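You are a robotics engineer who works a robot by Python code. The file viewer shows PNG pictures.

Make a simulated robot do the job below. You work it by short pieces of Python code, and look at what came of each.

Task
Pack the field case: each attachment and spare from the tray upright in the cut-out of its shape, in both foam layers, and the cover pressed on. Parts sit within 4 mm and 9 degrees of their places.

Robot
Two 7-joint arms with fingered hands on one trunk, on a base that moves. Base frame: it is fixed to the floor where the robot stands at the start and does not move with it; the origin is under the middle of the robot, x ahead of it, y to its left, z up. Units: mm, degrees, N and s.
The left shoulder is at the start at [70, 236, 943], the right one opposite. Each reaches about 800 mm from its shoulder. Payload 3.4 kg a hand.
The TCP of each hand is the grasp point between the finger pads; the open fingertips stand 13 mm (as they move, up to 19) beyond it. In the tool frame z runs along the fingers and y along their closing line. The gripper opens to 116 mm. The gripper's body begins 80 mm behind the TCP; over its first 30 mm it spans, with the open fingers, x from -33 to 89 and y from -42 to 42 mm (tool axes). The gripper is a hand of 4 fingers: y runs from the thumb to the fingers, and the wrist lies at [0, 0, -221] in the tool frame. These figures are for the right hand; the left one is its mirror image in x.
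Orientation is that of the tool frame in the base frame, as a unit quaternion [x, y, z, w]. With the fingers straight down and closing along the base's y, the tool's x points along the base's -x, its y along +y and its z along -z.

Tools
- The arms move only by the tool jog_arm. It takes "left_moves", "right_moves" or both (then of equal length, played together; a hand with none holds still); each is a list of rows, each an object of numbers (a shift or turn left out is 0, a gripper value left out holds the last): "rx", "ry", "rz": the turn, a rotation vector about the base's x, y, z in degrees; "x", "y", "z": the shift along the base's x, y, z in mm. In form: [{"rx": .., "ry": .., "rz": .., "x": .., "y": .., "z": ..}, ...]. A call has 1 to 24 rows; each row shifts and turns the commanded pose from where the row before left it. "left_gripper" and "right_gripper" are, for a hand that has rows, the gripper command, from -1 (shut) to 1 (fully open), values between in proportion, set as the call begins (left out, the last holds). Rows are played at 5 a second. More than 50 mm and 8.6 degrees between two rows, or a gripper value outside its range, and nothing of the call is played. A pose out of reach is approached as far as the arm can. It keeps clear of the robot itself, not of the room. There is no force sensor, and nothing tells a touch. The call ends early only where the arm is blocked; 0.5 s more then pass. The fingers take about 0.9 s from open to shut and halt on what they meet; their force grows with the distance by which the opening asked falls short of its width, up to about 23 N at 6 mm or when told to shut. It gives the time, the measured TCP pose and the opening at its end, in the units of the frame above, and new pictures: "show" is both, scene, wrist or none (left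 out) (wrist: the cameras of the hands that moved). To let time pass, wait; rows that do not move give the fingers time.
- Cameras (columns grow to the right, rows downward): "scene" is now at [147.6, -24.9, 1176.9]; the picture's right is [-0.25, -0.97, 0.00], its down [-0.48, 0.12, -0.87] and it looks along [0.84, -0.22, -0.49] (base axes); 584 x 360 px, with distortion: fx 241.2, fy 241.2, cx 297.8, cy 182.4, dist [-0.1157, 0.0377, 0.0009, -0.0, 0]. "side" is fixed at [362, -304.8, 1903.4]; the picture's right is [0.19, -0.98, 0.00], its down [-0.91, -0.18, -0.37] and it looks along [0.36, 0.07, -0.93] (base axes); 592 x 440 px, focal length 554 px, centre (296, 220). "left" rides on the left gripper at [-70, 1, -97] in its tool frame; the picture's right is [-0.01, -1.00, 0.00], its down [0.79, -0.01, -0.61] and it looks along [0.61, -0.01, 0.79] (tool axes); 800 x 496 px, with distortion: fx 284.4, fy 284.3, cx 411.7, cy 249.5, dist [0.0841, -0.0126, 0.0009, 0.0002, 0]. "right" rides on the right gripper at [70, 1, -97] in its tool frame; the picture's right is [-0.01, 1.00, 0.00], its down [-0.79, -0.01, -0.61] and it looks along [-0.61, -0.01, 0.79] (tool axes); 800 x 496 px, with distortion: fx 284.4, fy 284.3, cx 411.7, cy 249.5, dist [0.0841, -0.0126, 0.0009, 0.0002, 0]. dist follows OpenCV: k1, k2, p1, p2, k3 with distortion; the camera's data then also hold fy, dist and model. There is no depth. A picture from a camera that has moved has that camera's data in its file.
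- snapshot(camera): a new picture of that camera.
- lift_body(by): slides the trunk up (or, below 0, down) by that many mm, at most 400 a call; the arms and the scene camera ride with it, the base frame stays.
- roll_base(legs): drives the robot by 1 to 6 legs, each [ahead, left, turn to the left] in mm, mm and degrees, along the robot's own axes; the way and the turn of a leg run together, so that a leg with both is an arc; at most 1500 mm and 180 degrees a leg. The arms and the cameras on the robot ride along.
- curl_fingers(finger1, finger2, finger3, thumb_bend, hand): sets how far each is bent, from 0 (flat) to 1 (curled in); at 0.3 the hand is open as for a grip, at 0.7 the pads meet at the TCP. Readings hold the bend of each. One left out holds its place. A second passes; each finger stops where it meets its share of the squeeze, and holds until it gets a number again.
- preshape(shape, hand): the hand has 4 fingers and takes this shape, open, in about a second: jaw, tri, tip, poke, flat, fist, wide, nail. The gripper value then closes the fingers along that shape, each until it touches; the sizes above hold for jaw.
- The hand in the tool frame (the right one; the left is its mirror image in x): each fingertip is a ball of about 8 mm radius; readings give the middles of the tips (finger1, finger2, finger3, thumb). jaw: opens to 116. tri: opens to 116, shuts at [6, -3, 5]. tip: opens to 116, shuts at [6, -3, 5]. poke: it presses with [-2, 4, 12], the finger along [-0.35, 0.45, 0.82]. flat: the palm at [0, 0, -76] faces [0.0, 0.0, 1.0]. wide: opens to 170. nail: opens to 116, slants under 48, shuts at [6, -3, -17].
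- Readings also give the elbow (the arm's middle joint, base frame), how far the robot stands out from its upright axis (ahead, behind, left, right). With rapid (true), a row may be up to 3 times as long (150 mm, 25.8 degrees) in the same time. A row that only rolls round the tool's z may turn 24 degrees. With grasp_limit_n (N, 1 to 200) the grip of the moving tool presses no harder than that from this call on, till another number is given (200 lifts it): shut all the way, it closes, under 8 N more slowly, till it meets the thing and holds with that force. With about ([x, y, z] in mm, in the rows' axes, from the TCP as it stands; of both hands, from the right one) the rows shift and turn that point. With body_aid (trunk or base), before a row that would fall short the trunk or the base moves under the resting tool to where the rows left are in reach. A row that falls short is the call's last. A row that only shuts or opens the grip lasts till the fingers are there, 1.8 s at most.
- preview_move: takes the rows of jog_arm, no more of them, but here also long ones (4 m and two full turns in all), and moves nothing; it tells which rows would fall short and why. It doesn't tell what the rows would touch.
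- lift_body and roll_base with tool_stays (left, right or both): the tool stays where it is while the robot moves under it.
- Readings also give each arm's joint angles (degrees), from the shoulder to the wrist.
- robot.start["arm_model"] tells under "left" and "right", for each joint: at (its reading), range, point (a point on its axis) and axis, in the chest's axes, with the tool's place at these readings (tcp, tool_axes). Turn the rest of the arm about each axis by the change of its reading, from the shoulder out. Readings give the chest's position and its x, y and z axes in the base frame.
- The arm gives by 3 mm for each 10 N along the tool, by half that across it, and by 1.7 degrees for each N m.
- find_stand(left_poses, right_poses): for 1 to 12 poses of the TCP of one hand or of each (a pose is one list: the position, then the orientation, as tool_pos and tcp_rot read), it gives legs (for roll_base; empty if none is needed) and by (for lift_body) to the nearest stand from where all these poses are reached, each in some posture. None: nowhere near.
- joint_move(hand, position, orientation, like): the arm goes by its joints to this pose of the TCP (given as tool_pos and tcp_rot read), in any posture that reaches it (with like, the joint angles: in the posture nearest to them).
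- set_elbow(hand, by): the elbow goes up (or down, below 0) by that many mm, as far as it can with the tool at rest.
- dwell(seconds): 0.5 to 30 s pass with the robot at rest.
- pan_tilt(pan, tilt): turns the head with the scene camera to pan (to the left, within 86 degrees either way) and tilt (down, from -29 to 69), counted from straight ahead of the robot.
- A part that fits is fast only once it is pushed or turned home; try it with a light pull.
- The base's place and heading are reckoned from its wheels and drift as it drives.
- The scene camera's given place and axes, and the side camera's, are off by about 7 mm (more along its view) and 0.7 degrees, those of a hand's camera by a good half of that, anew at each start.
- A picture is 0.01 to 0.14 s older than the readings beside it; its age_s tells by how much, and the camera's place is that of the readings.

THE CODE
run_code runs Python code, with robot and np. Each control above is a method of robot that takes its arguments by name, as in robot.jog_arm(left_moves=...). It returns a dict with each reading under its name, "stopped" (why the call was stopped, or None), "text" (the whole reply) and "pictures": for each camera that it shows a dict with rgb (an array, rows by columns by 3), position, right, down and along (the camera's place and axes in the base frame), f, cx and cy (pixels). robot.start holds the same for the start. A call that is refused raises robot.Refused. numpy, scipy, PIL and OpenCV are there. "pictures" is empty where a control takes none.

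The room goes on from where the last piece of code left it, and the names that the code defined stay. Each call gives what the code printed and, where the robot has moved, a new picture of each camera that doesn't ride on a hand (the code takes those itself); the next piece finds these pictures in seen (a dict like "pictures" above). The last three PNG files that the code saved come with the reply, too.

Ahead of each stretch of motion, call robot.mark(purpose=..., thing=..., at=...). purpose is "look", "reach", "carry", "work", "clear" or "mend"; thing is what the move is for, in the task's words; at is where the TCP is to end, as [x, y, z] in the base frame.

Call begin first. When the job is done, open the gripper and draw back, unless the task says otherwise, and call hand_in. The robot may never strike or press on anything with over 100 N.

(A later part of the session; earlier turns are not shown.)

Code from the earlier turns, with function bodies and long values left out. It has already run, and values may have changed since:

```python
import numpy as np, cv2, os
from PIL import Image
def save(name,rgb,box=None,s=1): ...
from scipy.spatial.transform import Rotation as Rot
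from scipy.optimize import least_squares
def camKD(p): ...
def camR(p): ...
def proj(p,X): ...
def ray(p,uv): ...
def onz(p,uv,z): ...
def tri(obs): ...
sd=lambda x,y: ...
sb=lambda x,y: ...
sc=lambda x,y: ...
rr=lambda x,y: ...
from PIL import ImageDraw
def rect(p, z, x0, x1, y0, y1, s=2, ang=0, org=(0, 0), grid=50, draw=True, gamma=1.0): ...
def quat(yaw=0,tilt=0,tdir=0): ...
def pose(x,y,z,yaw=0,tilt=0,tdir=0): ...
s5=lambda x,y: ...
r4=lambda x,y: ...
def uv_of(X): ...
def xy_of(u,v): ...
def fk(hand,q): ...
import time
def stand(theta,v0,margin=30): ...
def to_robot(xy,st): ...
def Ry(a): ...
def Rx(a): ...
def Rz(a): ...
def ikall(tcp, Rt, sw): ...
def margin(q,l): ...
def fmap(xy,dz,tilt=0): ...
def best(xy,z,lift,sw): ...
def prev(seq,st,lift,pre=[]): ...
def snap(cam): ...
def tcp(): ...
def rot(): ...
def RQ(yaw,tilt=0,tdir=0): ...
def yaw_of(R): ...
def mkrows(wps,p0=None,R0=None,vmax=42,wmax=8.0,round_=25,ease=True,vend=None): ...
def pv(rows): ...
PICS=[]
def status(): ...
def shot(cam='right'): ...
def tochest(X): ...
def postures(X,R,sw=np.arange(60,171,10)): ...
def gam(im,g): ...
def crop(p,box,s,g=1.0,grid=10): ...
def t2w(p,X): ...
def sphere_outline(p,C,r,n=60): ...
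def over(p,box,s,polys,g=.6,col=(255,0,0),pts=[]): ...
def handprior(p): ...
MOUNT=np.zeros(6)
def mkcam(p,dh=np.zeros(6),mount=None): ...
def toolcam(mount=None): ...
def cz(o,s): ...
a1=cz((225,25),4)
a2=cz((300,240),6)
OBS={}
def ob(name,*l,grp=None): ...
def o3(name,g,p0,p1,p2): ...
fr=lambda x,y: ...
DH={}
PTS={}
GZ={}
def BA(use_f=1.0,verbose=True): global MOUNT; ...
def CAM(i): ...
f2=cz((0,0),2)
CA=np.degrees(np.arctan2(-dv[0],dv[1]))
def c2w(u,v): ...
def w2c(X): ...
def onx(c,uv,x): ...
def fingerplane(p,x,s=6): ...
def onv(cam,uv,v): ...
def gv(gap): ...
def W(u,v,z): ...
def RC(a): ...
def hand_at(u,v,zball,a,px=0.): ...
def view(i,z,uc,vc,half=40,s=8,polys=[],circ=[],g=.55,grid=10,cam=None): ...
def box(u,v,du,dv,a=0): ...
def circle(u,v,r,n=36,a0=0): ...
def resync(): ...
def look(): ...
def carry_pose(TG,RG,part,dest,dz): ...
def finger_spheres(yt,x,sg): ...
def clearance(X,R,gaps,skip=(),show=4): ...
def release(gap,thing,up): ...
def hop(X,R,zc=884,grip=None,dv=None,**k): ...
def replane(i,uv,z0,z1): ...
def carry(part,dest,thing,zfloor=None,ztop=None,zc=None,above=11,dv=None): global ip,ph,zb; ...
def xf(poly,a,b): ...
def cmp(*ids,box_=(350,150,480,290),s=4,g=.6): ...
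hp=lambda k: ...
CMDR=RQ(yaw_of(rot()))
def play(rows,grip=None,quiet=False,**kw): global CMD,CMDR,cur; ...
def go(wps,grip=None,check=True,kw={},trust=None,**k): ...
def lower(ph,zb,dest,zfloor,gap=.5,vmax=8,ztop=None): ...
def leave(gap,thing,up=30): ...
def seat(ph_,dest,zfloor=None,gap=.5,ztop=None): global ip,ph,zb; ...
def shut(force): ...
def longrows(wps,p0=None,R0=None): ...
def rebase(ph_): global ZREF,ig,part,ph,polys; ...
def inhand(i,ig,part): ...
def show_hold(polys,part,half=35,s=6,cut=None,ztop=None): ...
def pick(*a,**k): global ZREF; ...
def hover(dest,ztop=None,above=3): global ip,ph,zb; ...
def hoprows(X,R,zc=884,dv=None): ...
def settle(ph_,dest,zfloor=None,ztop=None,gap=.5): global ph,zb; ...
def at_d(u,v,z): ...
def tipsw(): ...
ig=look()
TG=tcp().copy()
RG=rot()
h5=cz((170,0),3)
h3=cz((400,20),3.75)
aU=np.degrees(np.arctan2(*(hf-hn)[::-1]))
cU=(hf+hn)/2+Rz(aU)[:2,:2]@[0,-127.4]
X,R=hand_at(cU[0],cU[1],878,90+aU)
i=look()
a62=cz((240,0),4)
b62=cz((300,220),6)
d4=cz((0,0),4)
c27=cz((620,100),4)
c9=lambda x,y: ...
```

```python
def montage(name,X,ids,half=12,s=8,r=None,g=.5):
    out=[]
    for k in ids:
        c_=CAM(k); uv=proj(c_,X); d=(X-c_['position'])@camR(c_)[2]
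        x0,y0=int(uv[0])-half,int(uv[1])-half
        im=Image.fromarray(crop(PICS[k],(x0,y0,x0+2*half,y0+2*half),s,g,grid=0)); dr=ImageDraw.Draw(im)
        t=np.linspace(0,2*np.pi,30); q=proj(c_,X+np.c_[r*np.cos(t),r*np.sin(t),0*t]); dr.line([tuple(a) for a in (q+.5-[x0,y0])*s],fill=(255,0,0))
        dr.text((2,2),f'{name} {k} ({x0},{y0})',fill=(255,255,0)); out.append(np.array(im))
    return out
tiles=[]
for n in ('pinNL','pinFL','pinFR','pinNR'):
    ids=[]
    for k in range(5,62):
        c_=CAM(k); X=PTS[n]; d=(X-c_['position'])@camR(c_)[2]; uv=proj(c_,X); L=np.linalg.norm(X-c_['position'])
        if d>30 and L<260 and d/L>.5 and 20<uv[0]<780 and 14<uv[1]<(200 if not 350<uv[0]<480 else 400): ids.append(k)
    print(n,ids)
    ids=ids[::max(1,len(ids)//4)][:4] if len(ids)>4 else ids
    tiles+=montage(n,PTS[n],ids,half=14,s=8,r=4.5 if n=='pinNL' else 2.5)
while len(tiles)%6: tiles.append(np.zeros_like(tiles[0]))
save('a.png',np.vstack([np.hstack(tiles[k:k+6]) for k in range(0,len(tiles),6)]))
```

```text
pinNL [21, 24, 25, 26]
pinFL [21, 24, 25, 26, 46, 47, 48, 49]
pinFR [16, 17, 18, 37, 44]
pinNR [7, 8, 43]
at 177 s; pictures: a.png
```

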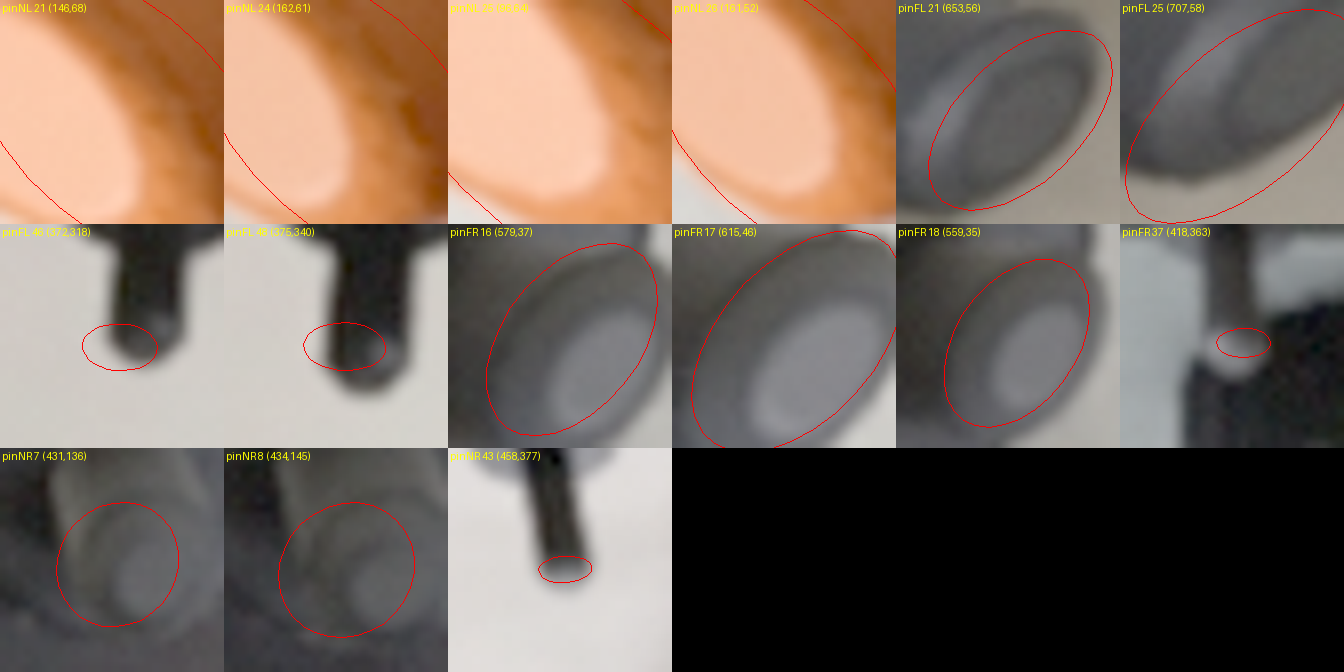

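```python
tl=lambda o,x,y:cz(o,8)(x,y)
ob('pinFL',(21,tl((653,56),129,130)),(25,tl((707,58),170,85)),(46,tl((372,318),150,120)),(48,tl((375,340),146,146)))
ob('pinFR',(16,tl((579,37),162,148)),(17,tl((615,46),150,148)),(18,tl((559,35),144,141)),(37,tl((418,363),115,134)))
ob('pinNR',(7,tl((431,136),152,132)),(8,tl((434,145),164,142)),(43,tl((458,377),119,127)),(61,cz((640,130),7)(470,552)))
ob('pinNL',(61,cz((150,140),7)(157,452)),(26,tl((161,52),75,95)),(21,tl((146,68),45,125)))
t=time.time(); BA(verbose=False); print(time.time()-t,MOUNT,{g:round(z,1) for g,z in GZ.items()})
pp=np.array([w2c(PTS[k]) for k in ('pinNL','pinFL','pinFR','pinNR')]); print(pp,pp.mean(0)); dvv=pp[0]+pp[1]-pp[2]-pp[3]; aP=np.degrees(np.arctan2(-dvv[0],dvv[1])); print(aP)
print({k:DH[k][:3].round(1).tolist() for k in DH})
hf,hn=w2c(PTS['hF']),w2c(PTS['hN']); aU=np.degrees(np.arctan2(*(hf-hn)[::-1])); cU=(hf+hn)/2+Rz(aU)[:2,:2]@[0,-128]; print(cU,aU)
ZU=GZ['utop']
save('a.png',rect(CAM(62),ZU,-100,100,-100,145,6,CA+aU,c2w(*cU),10,gamma=.55))
save('b.png',rect(CAM(4),ZU,-70,100,-45,145,5,CA+aU,c2w(*cU),10,gamma=.55))
```

```text
25.661536931991577 [ 8.9  -1.14 -5.46 -0.07 -0.3  -0.02] {'base': np.float64(806.9), 'batt': np.float64(824.6), 'floor': np.float64(812.2), 'gplate': np.float64(808.8), 'gsq': np.float64(828.4), 'lbtop': np.float64(828.4), 'pin': np.float64(857.1), 'top': np.float64(818.5), 'hook': np.float64(828.6), 'probe': np.float64(827.2), 'sbtop': np.float64(828.4), 'wbtop': np.float64(827.4), 'uframe': np.float64(812.2), 'uhandle': np.float64(839.4), 'utop': np.float64(818.7)}
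[[ -69.99  127.8 ]
 [  69.07  128.06]
 [  69.02 -127.73]
 [ -69.98 -127.31]] [-0.47  0.2 ]
-0.004667453261338846
{0: [-0.4, -0.2, 0.2], 1: [-0.2, 0.2, 1.3], 2: [-0.3, -0.4, -0.1], 3: [-0.9, -0.1, 0.2], 4: [0.1, 0.4, -0.9], 5: [-0.0, -0.3, 1.2], 9: [-0.4, -0.3, 0.4], 27: [0.0, 0.8, -0.4], 62: [0.5, -0.1, -0.1], 7: [0.4, -0.2, -0.1], 8: [0.5, -0.2, -0.2], 16: [-0.0, 0.4, -0.2], 17: [-0.1, -0.1, 0.1], 18: [-0.1, 0.2, -0.1], 21: [0.3, 0.3, -0.9], 25: [-0.3, -0.7, -0.2], 26: [-0.1, -0.4, 0.1], 37: [0.1, 0.2, -0.3], 43: [-0.1, 0.1, 0.2], 46: [0.6, 0.5, 0.8], 48: [0.3, -0.1, -0.2], 61: [-0.0, -0.0, -0.2]}
[-172.34 -577.91] -1.2363955608381627
at 177 s; pictures: a.png, b.png
```

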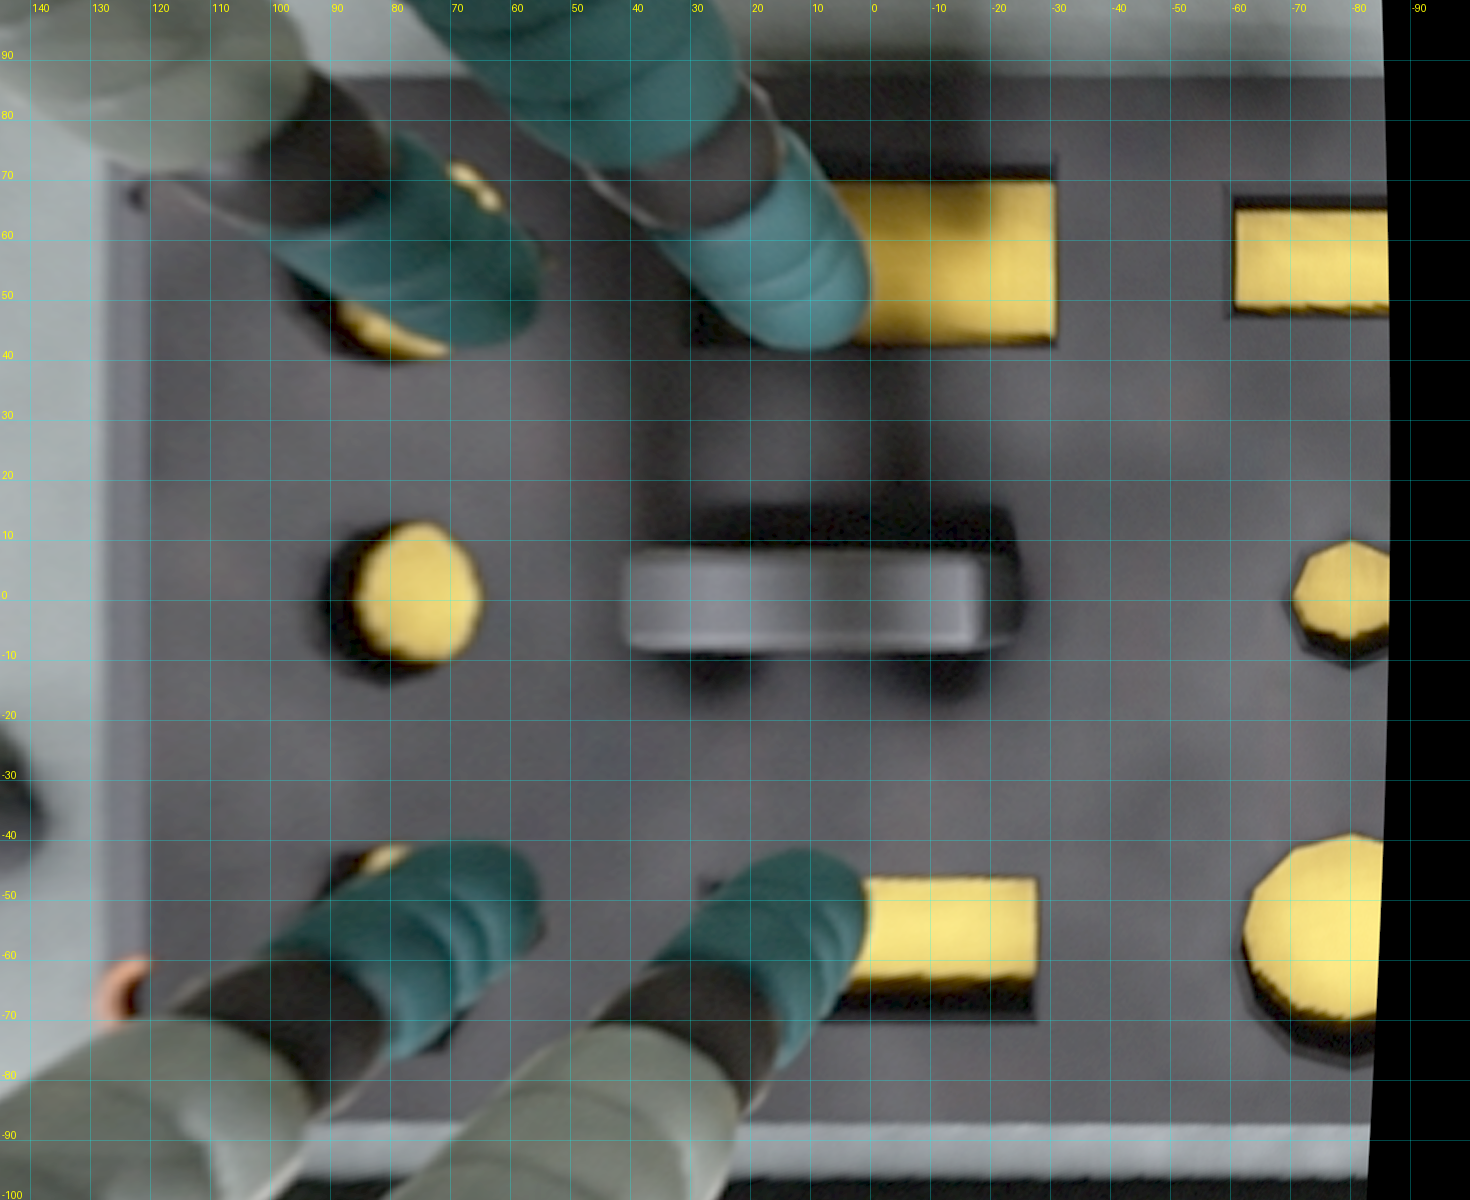

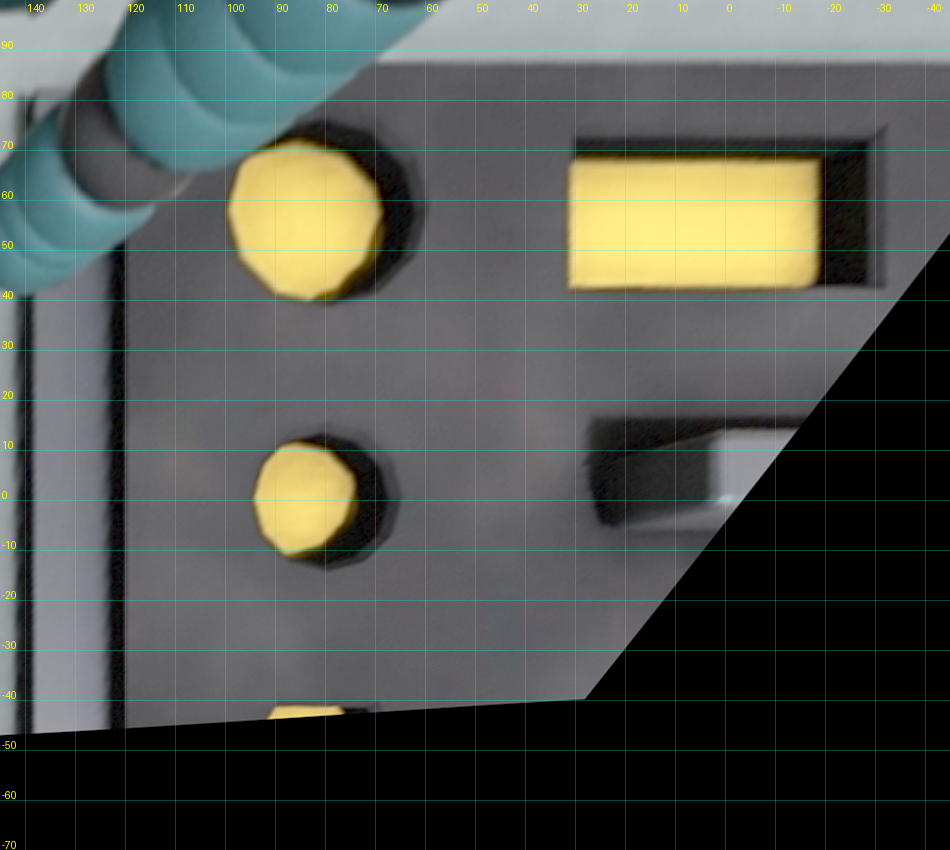

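```python
part=np.r_[cU,aU]
X,R=hand_at(cU[0],cU[1],830.5,90+aU); Xd,Rd_=hand_at(-.3,.5,830.5+60,90)
print(pv(longrows([(X,R),(X+[0,0,64],R),(W(-152,-290,900),R),(Xd+[0,0,4],Rd_),(Xd-[0,0,20],Rd_)])))
pick(part,830.5,90+aU,0,26,force=200,tol=2.2); print(tipsw())
save('a.png',gam(PICS[ig]['rgb'],.7),None,1.6)
```

```text
every row is in reach
t 178.7 tcp [737.5, -588.1, 835.8] yaw 96.3 gap 25.9 q [68, 141, -147, 66, -26, 44, -43] err [-0.31  1.26  0.11] [ 0.25 -0.07 -0.17]
aim [ 738.38 -588.8   835.5 ]
179.9 10.3 [ 11.1  12.5 -11.8 -11.3]
180.2 10.3 [ 11.1  12.5 -11.8 -11.3]
pic 63 right
[[-184.5, -596.2, 831.7], [-185.0, -558.4, 832.0], [-160.7, -558.9, 831.7], [-162.1, -597.1, 832.2]]
at 180 s; pictures: scene, side, a.png
```

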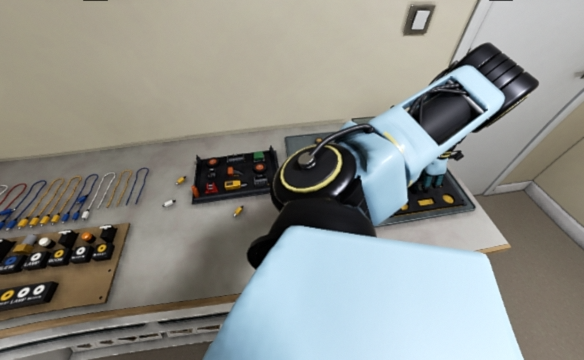

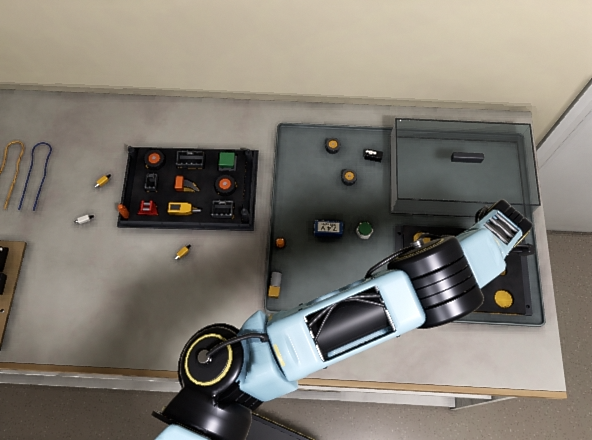

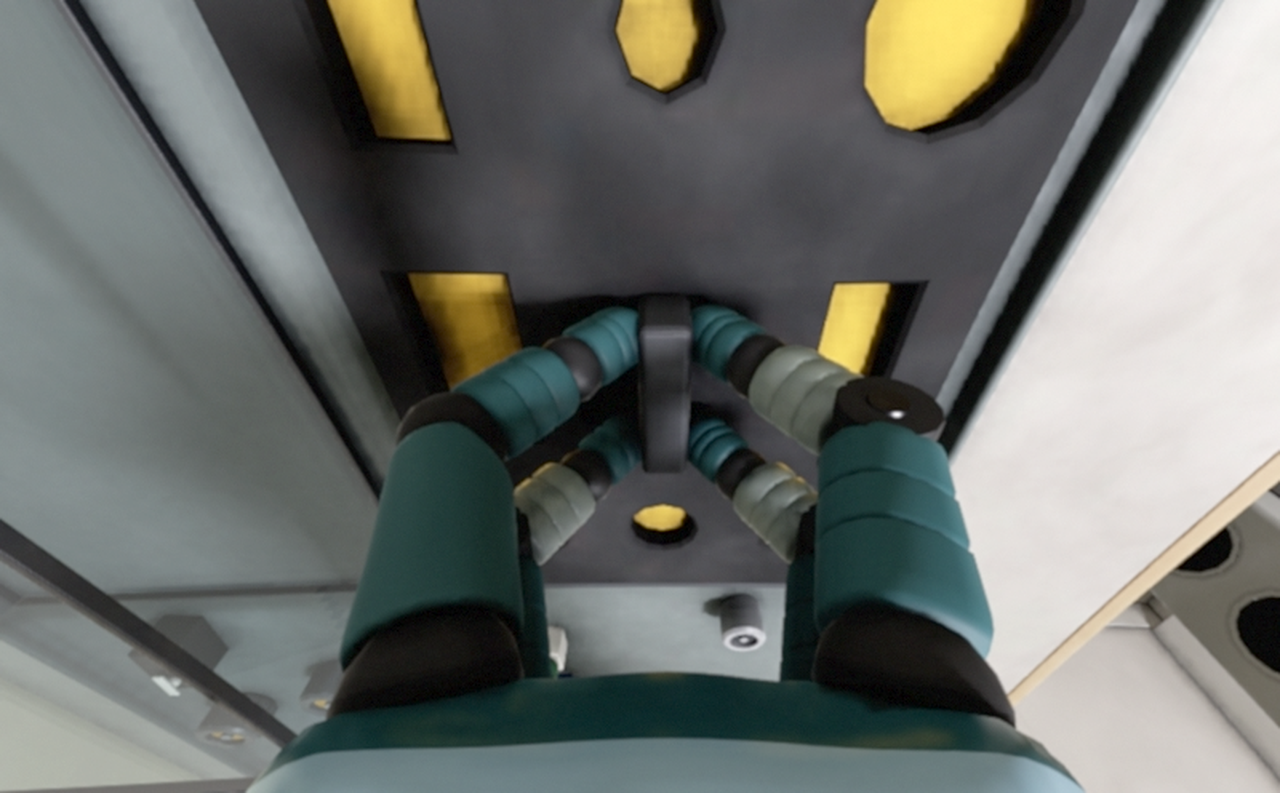

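```python
from scipy.ndimage import map_coordinates, gaussian_filter
def lum(p): 
    r=p['rgb'].astype(float); return gaussian_filter((r[...,0]+r[...,1])/2,0.6)
def edge_search(cam,L,Xw,Nw,pol,rng=4):
    uv=proj(cam,Xw); n=proj(cam,Xw+Nw*.5)-uv
    T=np.cross(Nw,[0,0,1.]); t=proj(cam,Xw+T*.5)-uv; t/=np.linalg.norm(t,axis=1,keepdims=True)
    m_=np.c_[-t[:,1],t[:,0]]; m_*=np.sign((m_*n).sum(1))[:,None]
    s=np.arange(-rng-1,rng+1.01,.25); prof=0
    for o in (-1.5,0,1.5):
        Q=uv[:,None]+s[None,:,None]*m_[:,None]+o*t[:,None]; prof=prof+map_coordinates(L,[Q[...,1],Q[...,0]],order=1,mode='nearest')/3
    g=(prof[:,8:]-prof[:,:-8])*np.asarray(pol)[:,None]; sc=s[4:-4]; k=g.argmax(1); out=[]
    for i in range(len(k)):
        w=np.maximum(g[i]-.7*g[i,k[i]],0)*(np.abs(sc-sc[k[i]])<2); out.append((w*sc).sum()/max(w.sum(),1e-9))
    return uv+np.array(out)[:,None]*m_,m_,g.max(1)
def line_pts(p,q,n,nrm): 
    f=np.linspace(0,1,n)[:,None]; return [(np.r_[a,0],np.r_[nrm,0]) for a in np.array(p)*(1-f)+np.array(q)*f]
EM=line_pts((87.3,-78),(87.3,-25),8,(1,0))+line_pts((-87.3,-78),(-87.3,-25),8,(-1,0))+line_pts((47,-30.6),(64,-30.6),5,(0,1))+line_pts((-49,-27.5),(-58,-27.5),4,(0,1))+line_pts((-46.5,-24),(-46.5,-15),3,(-1,0))+line_pts((-3,65),(3,65),3,(0,1))+line_pts((49,-76),(49,-66),3,(1,0))+line_pts((52,-60.8),(61,-60.8),3,(0,-1))
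EP=np.array([a for a,b in EM]); EN=np.array([b for a,b in EM])
def Lpose(x): return W(x[0],x[1],x[2]),Rot.from_euler('z',CA+x[5],degrees=True)*Rot.from_euler('xy',x[3:5],degrees=True)
def learn(i,x,EP,EN):
    t,R=Lpose(x); c_=CAM(i); uv,_,g=edge_search(c_,lum(PICS[i]),t+R.apply(EP),R.apply(EN),np.ones(len(EP)),3)
    d=R.inv().apply(ray(c_,uv)); o=R.inv().apply(c_['position']-t); return o+d*((EP[:,2]-o[2])/d[:,2])[:,None],g
def track(i,x0,EP,EN,free=(0,1,2,3,4,5),rng=6,sig=None):
    c_=CAM(i); L=lum(PICS[i]); x=np.array(x0,float); free=list(free)
    for it in range(4):
        t,R=Lpose(x); uv,m_,g=edge_search(c_,L,t+R.apply(EP),R.apply(EN),np.ones(len(EP)),rng if it<2 else 2.5); ok=g>8
        def res(y):
            z=x.copy(); z[free]=y; t,R=Lpose(z); return np.r_[((proj(c_,t+R.apply(EP))-uv)*m_).sum(1)[ok]/.3,((z-x0)/[5,5,5,3,3,3])[free]]
        s=least_squares(res,x[free],loss='soft_l1'); x[free]=s.x
    print('track',x,'+-',np.sqrt(np.diag(np.linalg.inv(s.jac.T@s.jac))),'rms %.2f'%(np.sqrt((s.fun[:ok.sum()]**2).mean())*.3),ok.sum()); return x
x62=np.r_[cU,ZU,0,0,aU]; EP62,g=learn(62,x62,EP,EN); print(np.c_[EP62[:,:2],g][::3].round(1).tolist())
x63=track(63,x62,EP62,EN,free=(0,1,2,5)); EP63,_=learn(63,x63,EP62,EN)
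def follow(i,i0,x0):
    a,b=CAM(i0),CAM(i); t,R=Lpose(x0); D=b['rot']*a['rot'].inv(); t2=b['tcp']+D.apply(t-a['tcp']); e=(Rot.from_euler('z',-CA,degrees=True)*D*R).as_euler('xyz',degrees=True)
    return np.r_[w2c(t2),t2[2],e]
dest=np.array([-.3,.5,0]); part=x63[[0,1,5]]
Xd,Rd_=carry_pose(TG,RG,part,dest,857+8-804)
robot.mark(purpose='carry',thing='upper foam layer onto the four pins of the case',at=[float(a) for a in Xd-[0,0,19]])
go([(TG+[0,0,66],CMDR)],vmax=25); i=look(); xa=follow(i,63,x63); print('pred',xa); xa=track(i,xa,EP63,EN)
```

```text
[[87.3, -78.0, 25.2], [87.5, -55.2, 13.2], [87.5, -32.5, 18.0], [-87.5, -70.4, 51.4], [-87.5, -47.6, 54.3], [-87.4, -25.0, 55.1], [55.5, -30.6, 115.0], [-49.0, -27.5, 95.9], [-58.0, -27.5, 96.6], [-46.6, -15.0, 101.1], [3.0, 66.2, 98.7], [48.9, -66.0, 79.9], [60.9, -61.2, 104.7]]
track [-172.82 -577.33  819.8     0.      0.     -1.76] +- [0.06 0.06 0.04 0.05] rms 0.64 37
t 181.4 tcp [737.4, -590.6, 900.2] yaw 96.3 gap 10.4 q [57, 145, -139, 73, -24, 48, -44] err [ 0.43 -1.16 -0.68] [ 0.09 -0.24 -0.17]
pic 64 right
pred [-173.27 -579.13  884.25   -0.08   -0.03   -1.76]
track [-173.23 -579.19  884.23   -0.18   -0.58   -1.8 ] +- [0.07 0.04 0.06 0.06 0.08 0.05] rms 0.15 37
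at 181 s; pictures: scene, side
```

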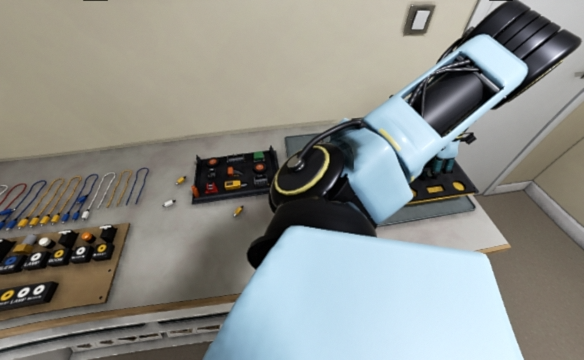

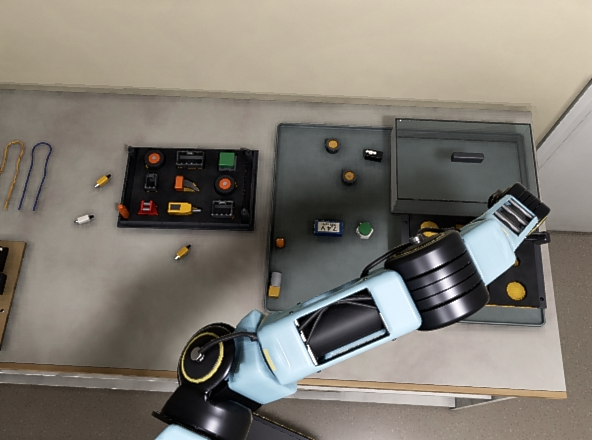

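```python
x63b=track(63,x63,EP62,EN); x64b=track(64,xa,EP62,EN)
z=Xd[2]
go([(W(-155,-290,902),CMDR),(np.r_[Xd[:2],z+9],Rd_),(Xd,Rd_)],vmax=36,round_=40)
i=look(); xb=track(i,follow(i,64,x64b),EP62,EN); xc=track(i,follow(i,64,xa),EP63,EN)
save('a.png',gam(PICS[i]['rgb'],.7),None,2)
```

```text
track [-173.72 -577.23  819.82    0.01   -1.17   -2.16] +- [0.1  0.05 0.08 0.07 0.12 0.06] rms 0.54 37
track [-173.85 -579.13  884.26   -0.15   -1.4    -2.07] +- [0.09 0.05 0.07 0.07 0.1  0.05] rms 0.40 37
t 185.9 tcp [832.0, 7.2, 896.3] yaw 97.5 gap 10.8 q [-40, 137, -30, 85, -12, 40, 28] err [1.92 0.79 0.24] [ 0.08  0.09 -0.55]
pic 65 right
track [  0.61  -0.12 880.87  -0.36  -1.17  -0.58] +- [0.09 0.08 0.08 0.07 0.09 0.06] rms 0.40 37
track [  1.13  -0.2  880.91  -0.36  -0.47  -0.34] +- [0.11 0.06 0.08 0.08 0.13 0.06] rms 0.42 37
at 186 s; pictures: scene, side, a.png
```

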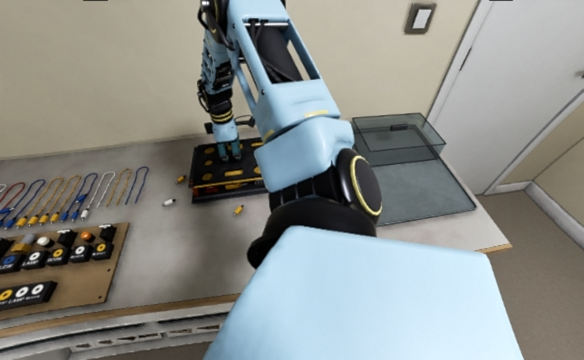

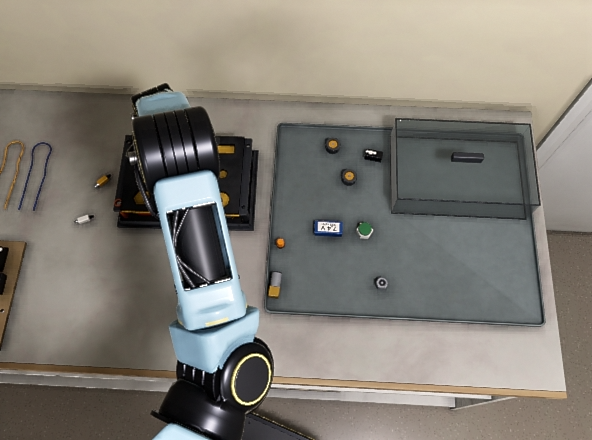

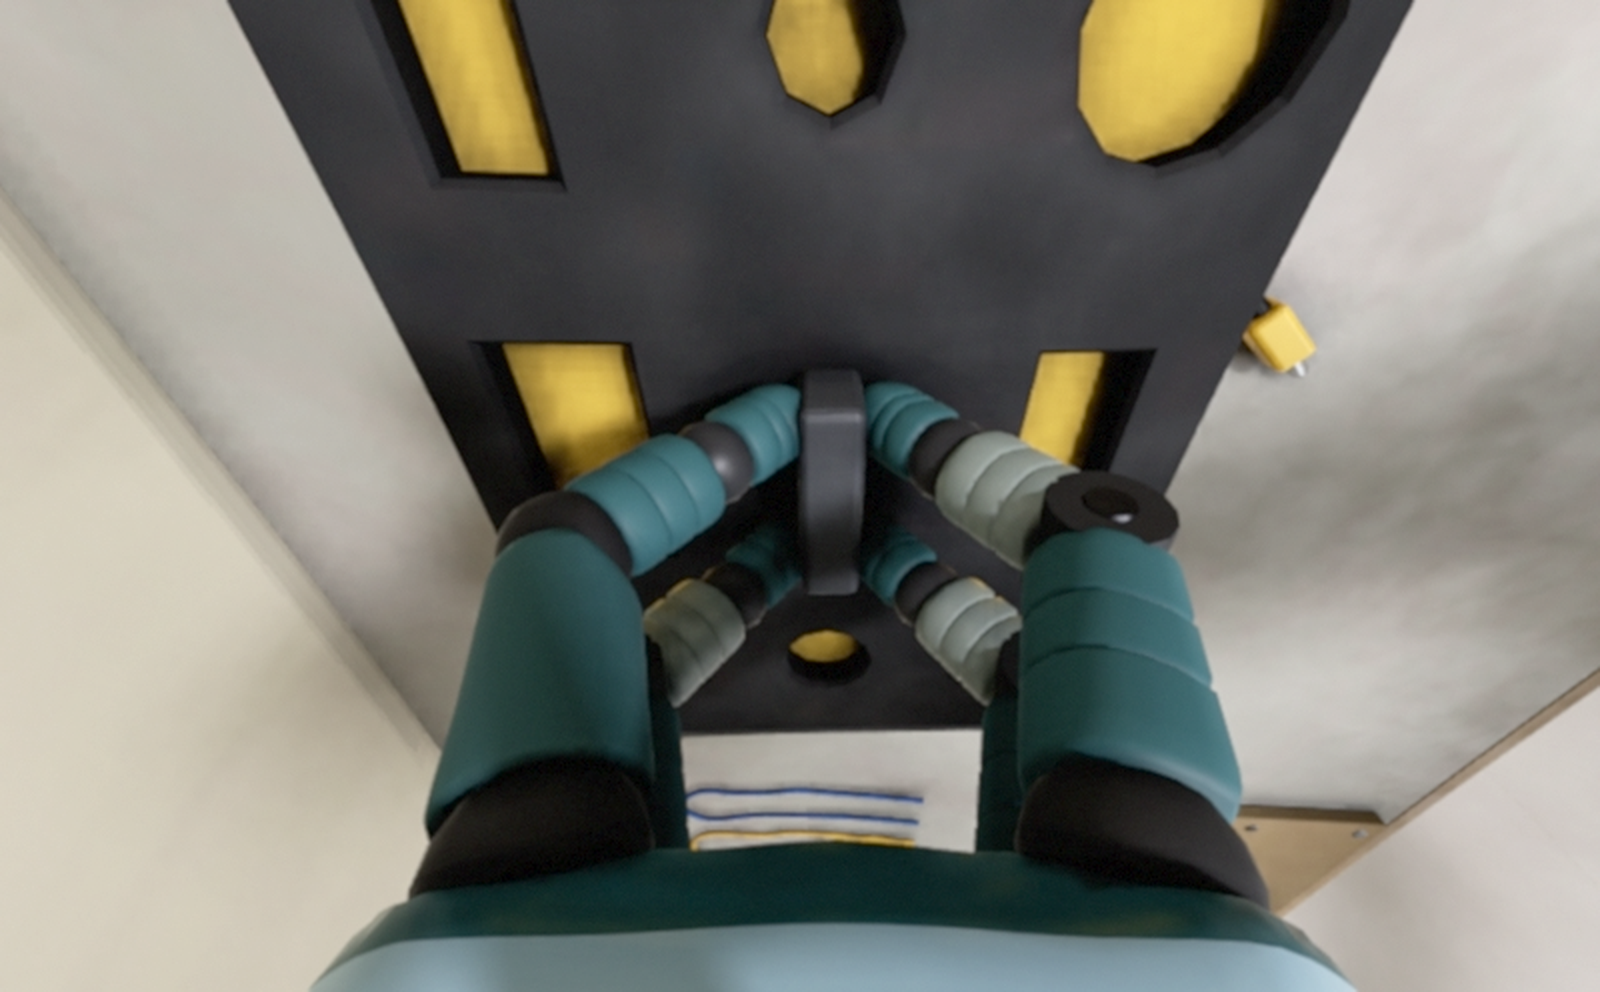

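```python
EM2=line_pts((87.4,-80),(87.4,5),12,(1,0))+line_pts((-87.4,-80),(-87.4,-35),8,(-1,0))+line_pts((-87.4,-15),(-87.4,-2),3,(-1,0))+line_pts((-48,121),(48,121),9,(0,1))
E2=np.array([a for a,b in EM2]); N2=np.array([b for a,b in EM2])
xe=track(65,xc,E2,N2)
sel=[k for k in range(len(EP62)) if 16<=k<25]
E3=np.r_[E2,EP62[sel]]; N3=np.r_[N2,EN[sel]]
xf_=track(65,xc,E3,N3)
t,R=Lpose(xf_); uv,m_,g=edge_search(CAM(65),lum(PICS[65]),t+R.apply(E3),R.apply(N3),np.ones(len(E3)),2.5); print(((proj(CAM(65),t+R.apply(E3))-uv)*m_).sum(1).round(1))
save('a.png',crop(seen['scene'],(180,130,290,210),12,.6))
save('b.png',np.hstack([crop(seen['side'],(105,125,165,235),9,.6),crop(seen['side'],(215,125,275,235),9,.6)]))
```

```text
track [  0.49   2.91 880.86  -0.35  -1.35  -0.68] +- [0.18 0.46 0.08 0.09 0.16 0.06] rms 0.18 32
track [  0.35  -0.11 881.41   0.18  -1.25  -0.49] +- [0.14 0.06 0.05 0.03 0.17 0.08] rms 0.55 41
[-0.3 -0.2 -0.2 -0.1 -0.1 -0.   0.1  0.2  0.3  0.4  0.3  0.3 -0.7 -0.5 -0.2 -0.   0.2  0.3  0.5 -2.4  1.1  1.4  1.3  0.  -0.2 -0.1 -0.2 -0.  -0.1  0.  -0.1 -0.2 -0.1 -0.1  0.1  0.2  0.1  0.1  0.2
 -0.1 -0. ]
at 186 s; pictures: a.png, b.png
```

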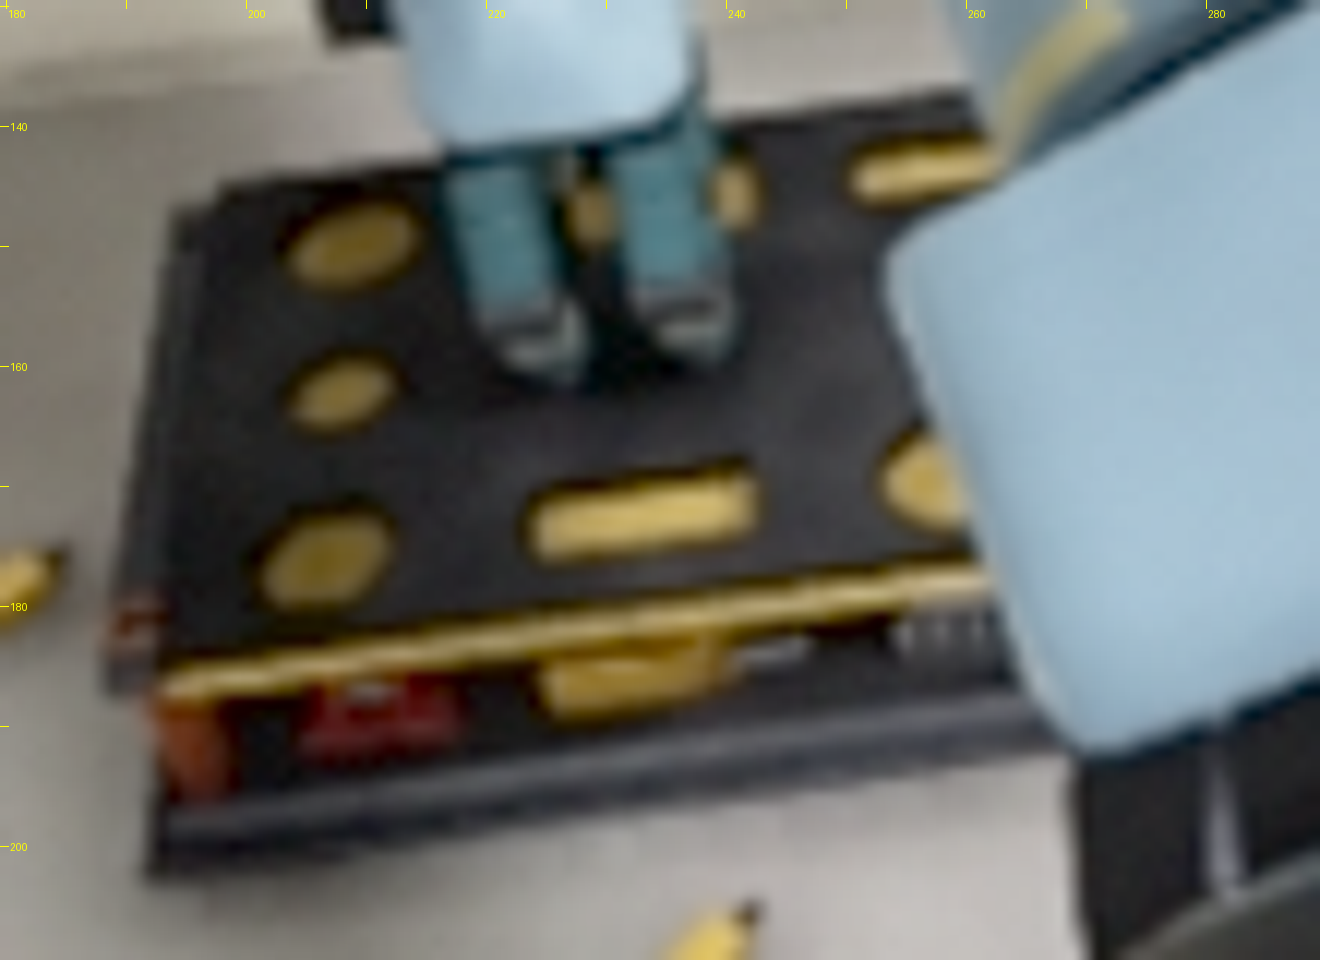

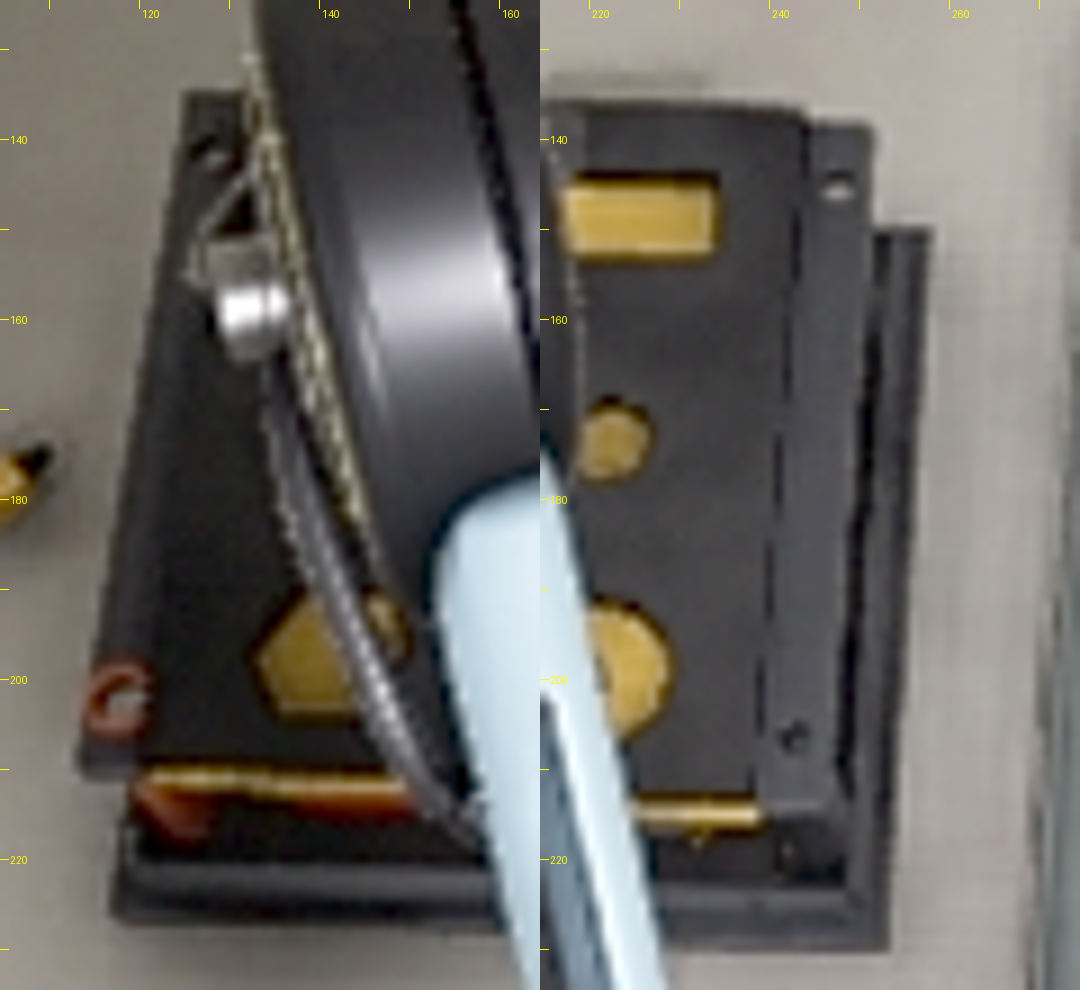

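```python
E4=np.r_[E2[:20],np.array([[u,139,-6.6] for u in np.linspace(-48,48,9)]),EP62[16:25],EP62[31:]]; N4=np.r_[N2[:20],N2[23:],EN[16:25],EN[31:]]
xl=track(65,xc,E4,N4)
def move_obj(x,target,gain=1.,vmax=6,**k):
    t,R=Lpose(x); t2,R2=Lpose(np.asarray(x)+(np.asarray(target)-x)*np.array([gain,gain,1,gain,gain,gain])); D=R2*R.inv()
    X=t2+D.apply(tcp()-t); d=X-tcp(); w=np.degrees(D.as_rotvec()); n=max(1,int(np.ceil(np.linalg.norm(d)/vmax)))
    play([dict(x=float(d[0]/n),y=float(d[1]/n),z=float(d[2]/n),rx=float(w[0]/n),ry=float(w[1]/n),rz=float(w[2]/n))]*n,**k)
move_obj(xl,[-.3,.5,874.3,0,0,0],gain=.85); i=look(); xl=track(i,follow(i,i-1,xl),E4,N4)
```

```text
track [  0.62  -0.1  880.37  -0.92  -1.35  -0.77] +- [0.1  0.07 0.05 0.03 0.09 0.06] rms 0.57 44
t 186.8 tcp [831.1, 7.7, 888.9] yaw 98.5 gap 10.9 q [-40, 135, -29, 83, -12, 41, 26] err [ 1.51  1.07 -1.09] [ 0.02 -0.14 -0.25]
pic 66 right
track [  0.14   1.2  872.73  -0.21   0.13   0.41] +- [0.12 0.07 0.05 0.04 0.11 0.07] rms 0.49 43
at 187 s; pictures: scene, side
```

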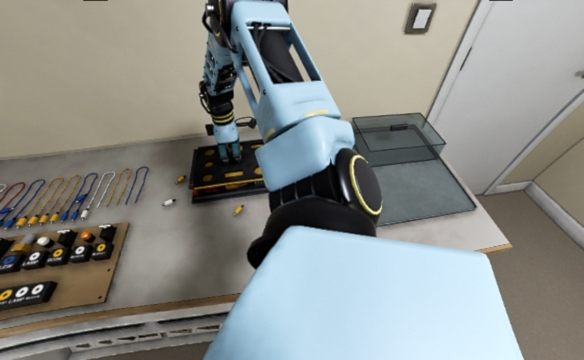

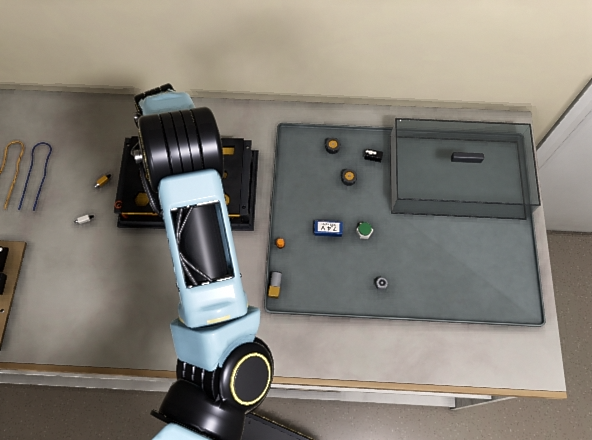

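```python
move_obj(xl,[-.3,.5,xl[2]-.5,0,0,0],gain=.7,quiet=True)
play([dict(z=-2.5)]*2); i=look(); xl=track(i,follow(i,i-1,xl),E4,N4); print(tipsw())
save('b.png',np.hstack([crop(snap('side'),(105,125,165,235),8,.6),crop(snap('side'),(215,125,275,235),8,.6)]))
```

```text
t 188.7 tcp [831.1, 6.9, 883.3] yaw 98.3 gap 10.9 q [-41, 134, -28, 83, -12, 40, 26] err [ 1.76  0.85 -1.19] [-0.07  0.02 -0.12]
pic 67 right
track [  0.06   0.07 866.73  -0.13   0.41  -0.04] +- [0.1  0.06 0.05 0.03 0.1  0.06] rms 0.42 43
[[-11.3, -19.2, 878.8], [-13.1, 18.6, 879.6], [9.7, 19.0, 878.6], [10.6, -18.9, 879.5]]
at 189 s; pictures: scene, side, b.png
```

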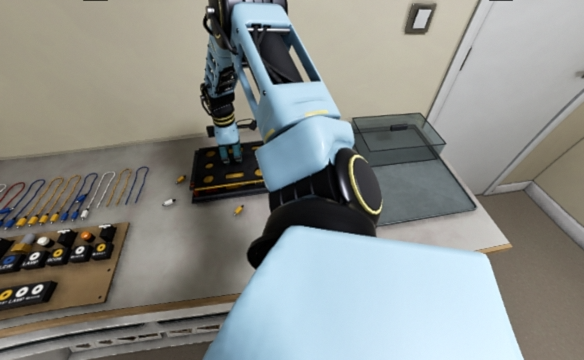

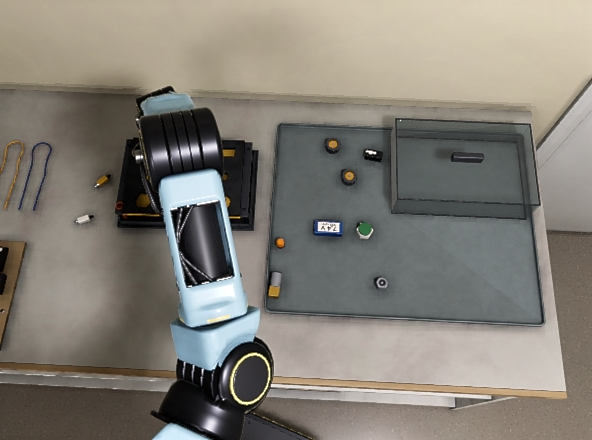

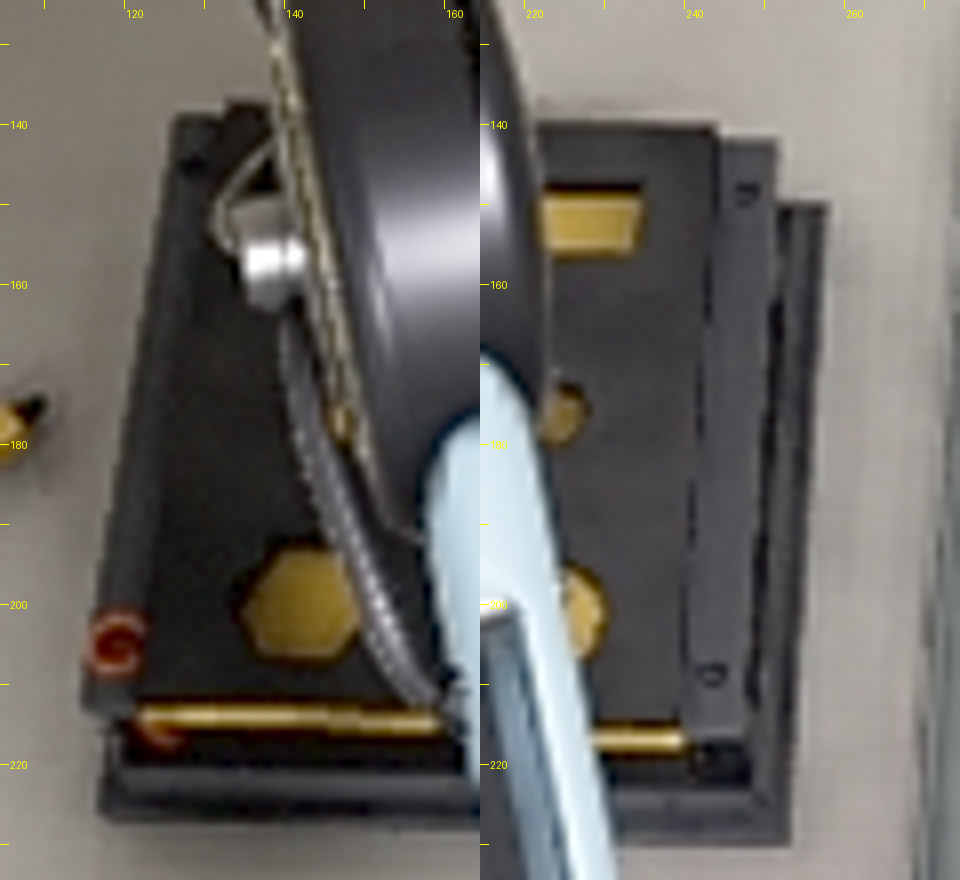

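```python
play([dict(z=-3.)]*2+[dict(z=-2.)]); i=look(); xl=track(i,follow(i,i-1,xl),E4,N4); print(tipsw())
sh,e=tri([(CAM(1),a1(1122,246)),(CAM(2),a2(1090,307))]); print('post shoulder',w2c(sh),sh[2],e)
print(onz(CAM(61),cz((640,130),7)(325,465),845),PTS['pinNR'],[w2c(onz(CAM(61),cz((640,130),7)(325,465),z)) for z in (843,845,847)])
```

```text
t 189.6 tcp [831.3, 8.1, 877.1] yaw 98.4 gap 10.9 q [-43, 134, -27, 82, -12, 40, 26] err [1.96 2.05 0.61] [-0.06  0.02 -0.03]
pic 68 right
track [  0.29   0.95 860.56  -0.18   0.27   0.23] +- [0.12 0.07 0.05 0.04 0.11 0.07] rms 0.46 43
[[-11.1, -18.3, 872.7], [-13.0, 19.5, 873.5], [9.8, 19.9, 872.4], [10.8, -17.9, 873.4]]
post shoulder [ -71.29 -126.8 ] 840.8310074840814 [array([-0.7,  0. ]), array([0.5, 0.1])]
[ 779.45 -127.92  845.  ] [ 779.21 -128.53  857.06] [array([ -70.69, -128.75]), array([ -69.66, -126.74]), array([ -68.64, -124.72])]
at 190 s; pictures: scene, side
```

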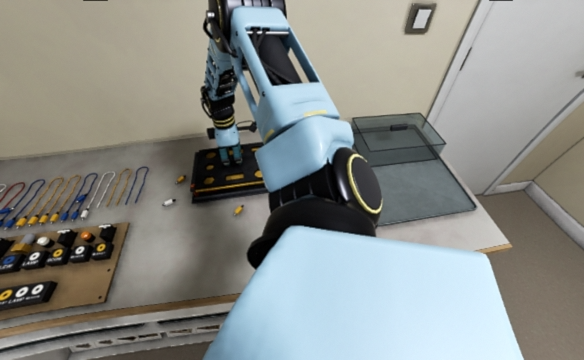

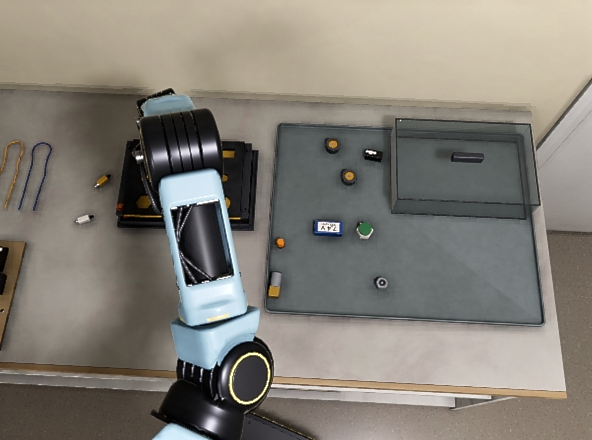

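```python
robot.mark(purpose='work',thing='press the upper foam layer home on its posts',at=[float(a) for a in tcp()])
play([dict(z=-3.)]); i=look(); xl=track(i,follow(i,i-1,xl),E4,N4)
robot.mark(purpose='clear',thing='upper foam layer',at=[float(a) for a in tcp()+[0,0,45]])
play([dict(z=2.5)],grip=gv(40))
go([(np.r_[tcp()[:2],925],RC(90))],trust=0); i=look(); xU=track(i,np.r_[-.3,.5,860,0,0,0],EP62,EN)
save('a.png',rect(CAM(i),xU[2],-100,100,-100,145,5.5,CA+xU[5],c2w(*xU[:2]),10,gamma=.55))
```

```text
t 190.2 tcp [829.4, 7.4, 874.1] yaw 98.5 gap 10.9 q [-43, 134, -27, 82, -12, 40, 27] err [0.06 1.35 0.61] [-0.05 -0.15  0.04]
pic 69 right
track [ -1.     0.99 858.46  -0.4    0.21   0.14] +- [0.11 0.07 0.05 0.03 0.1  0.06] rms 0.46 43
t 191.0 tcp [831.8, 8.6, 874.8] yaw 98.4 gap 26.3 q [-43, 134, -27, 82, -12, 40, 26] err [ 2.46  2.55 -1.19] [-0.06  0.02 -0.03]
t 192.0 tcp [833.3, 9.8, 923.6] yaw 97.5 gap 40.4 q [-34, 137, -31, 85, -17, 44, 31] err [ 2.49  2.01 -0.71] [ 0.09 -0.08 -0.19]
pic 70 right
track [  1.72   2.45 857.41  -0.42   1.75   0.29] +- [0.19 0.08 0.16 0.17 0.3  0.1 ] rms 0.91 37
at 192 s; pictures: scene, side, a.png
```

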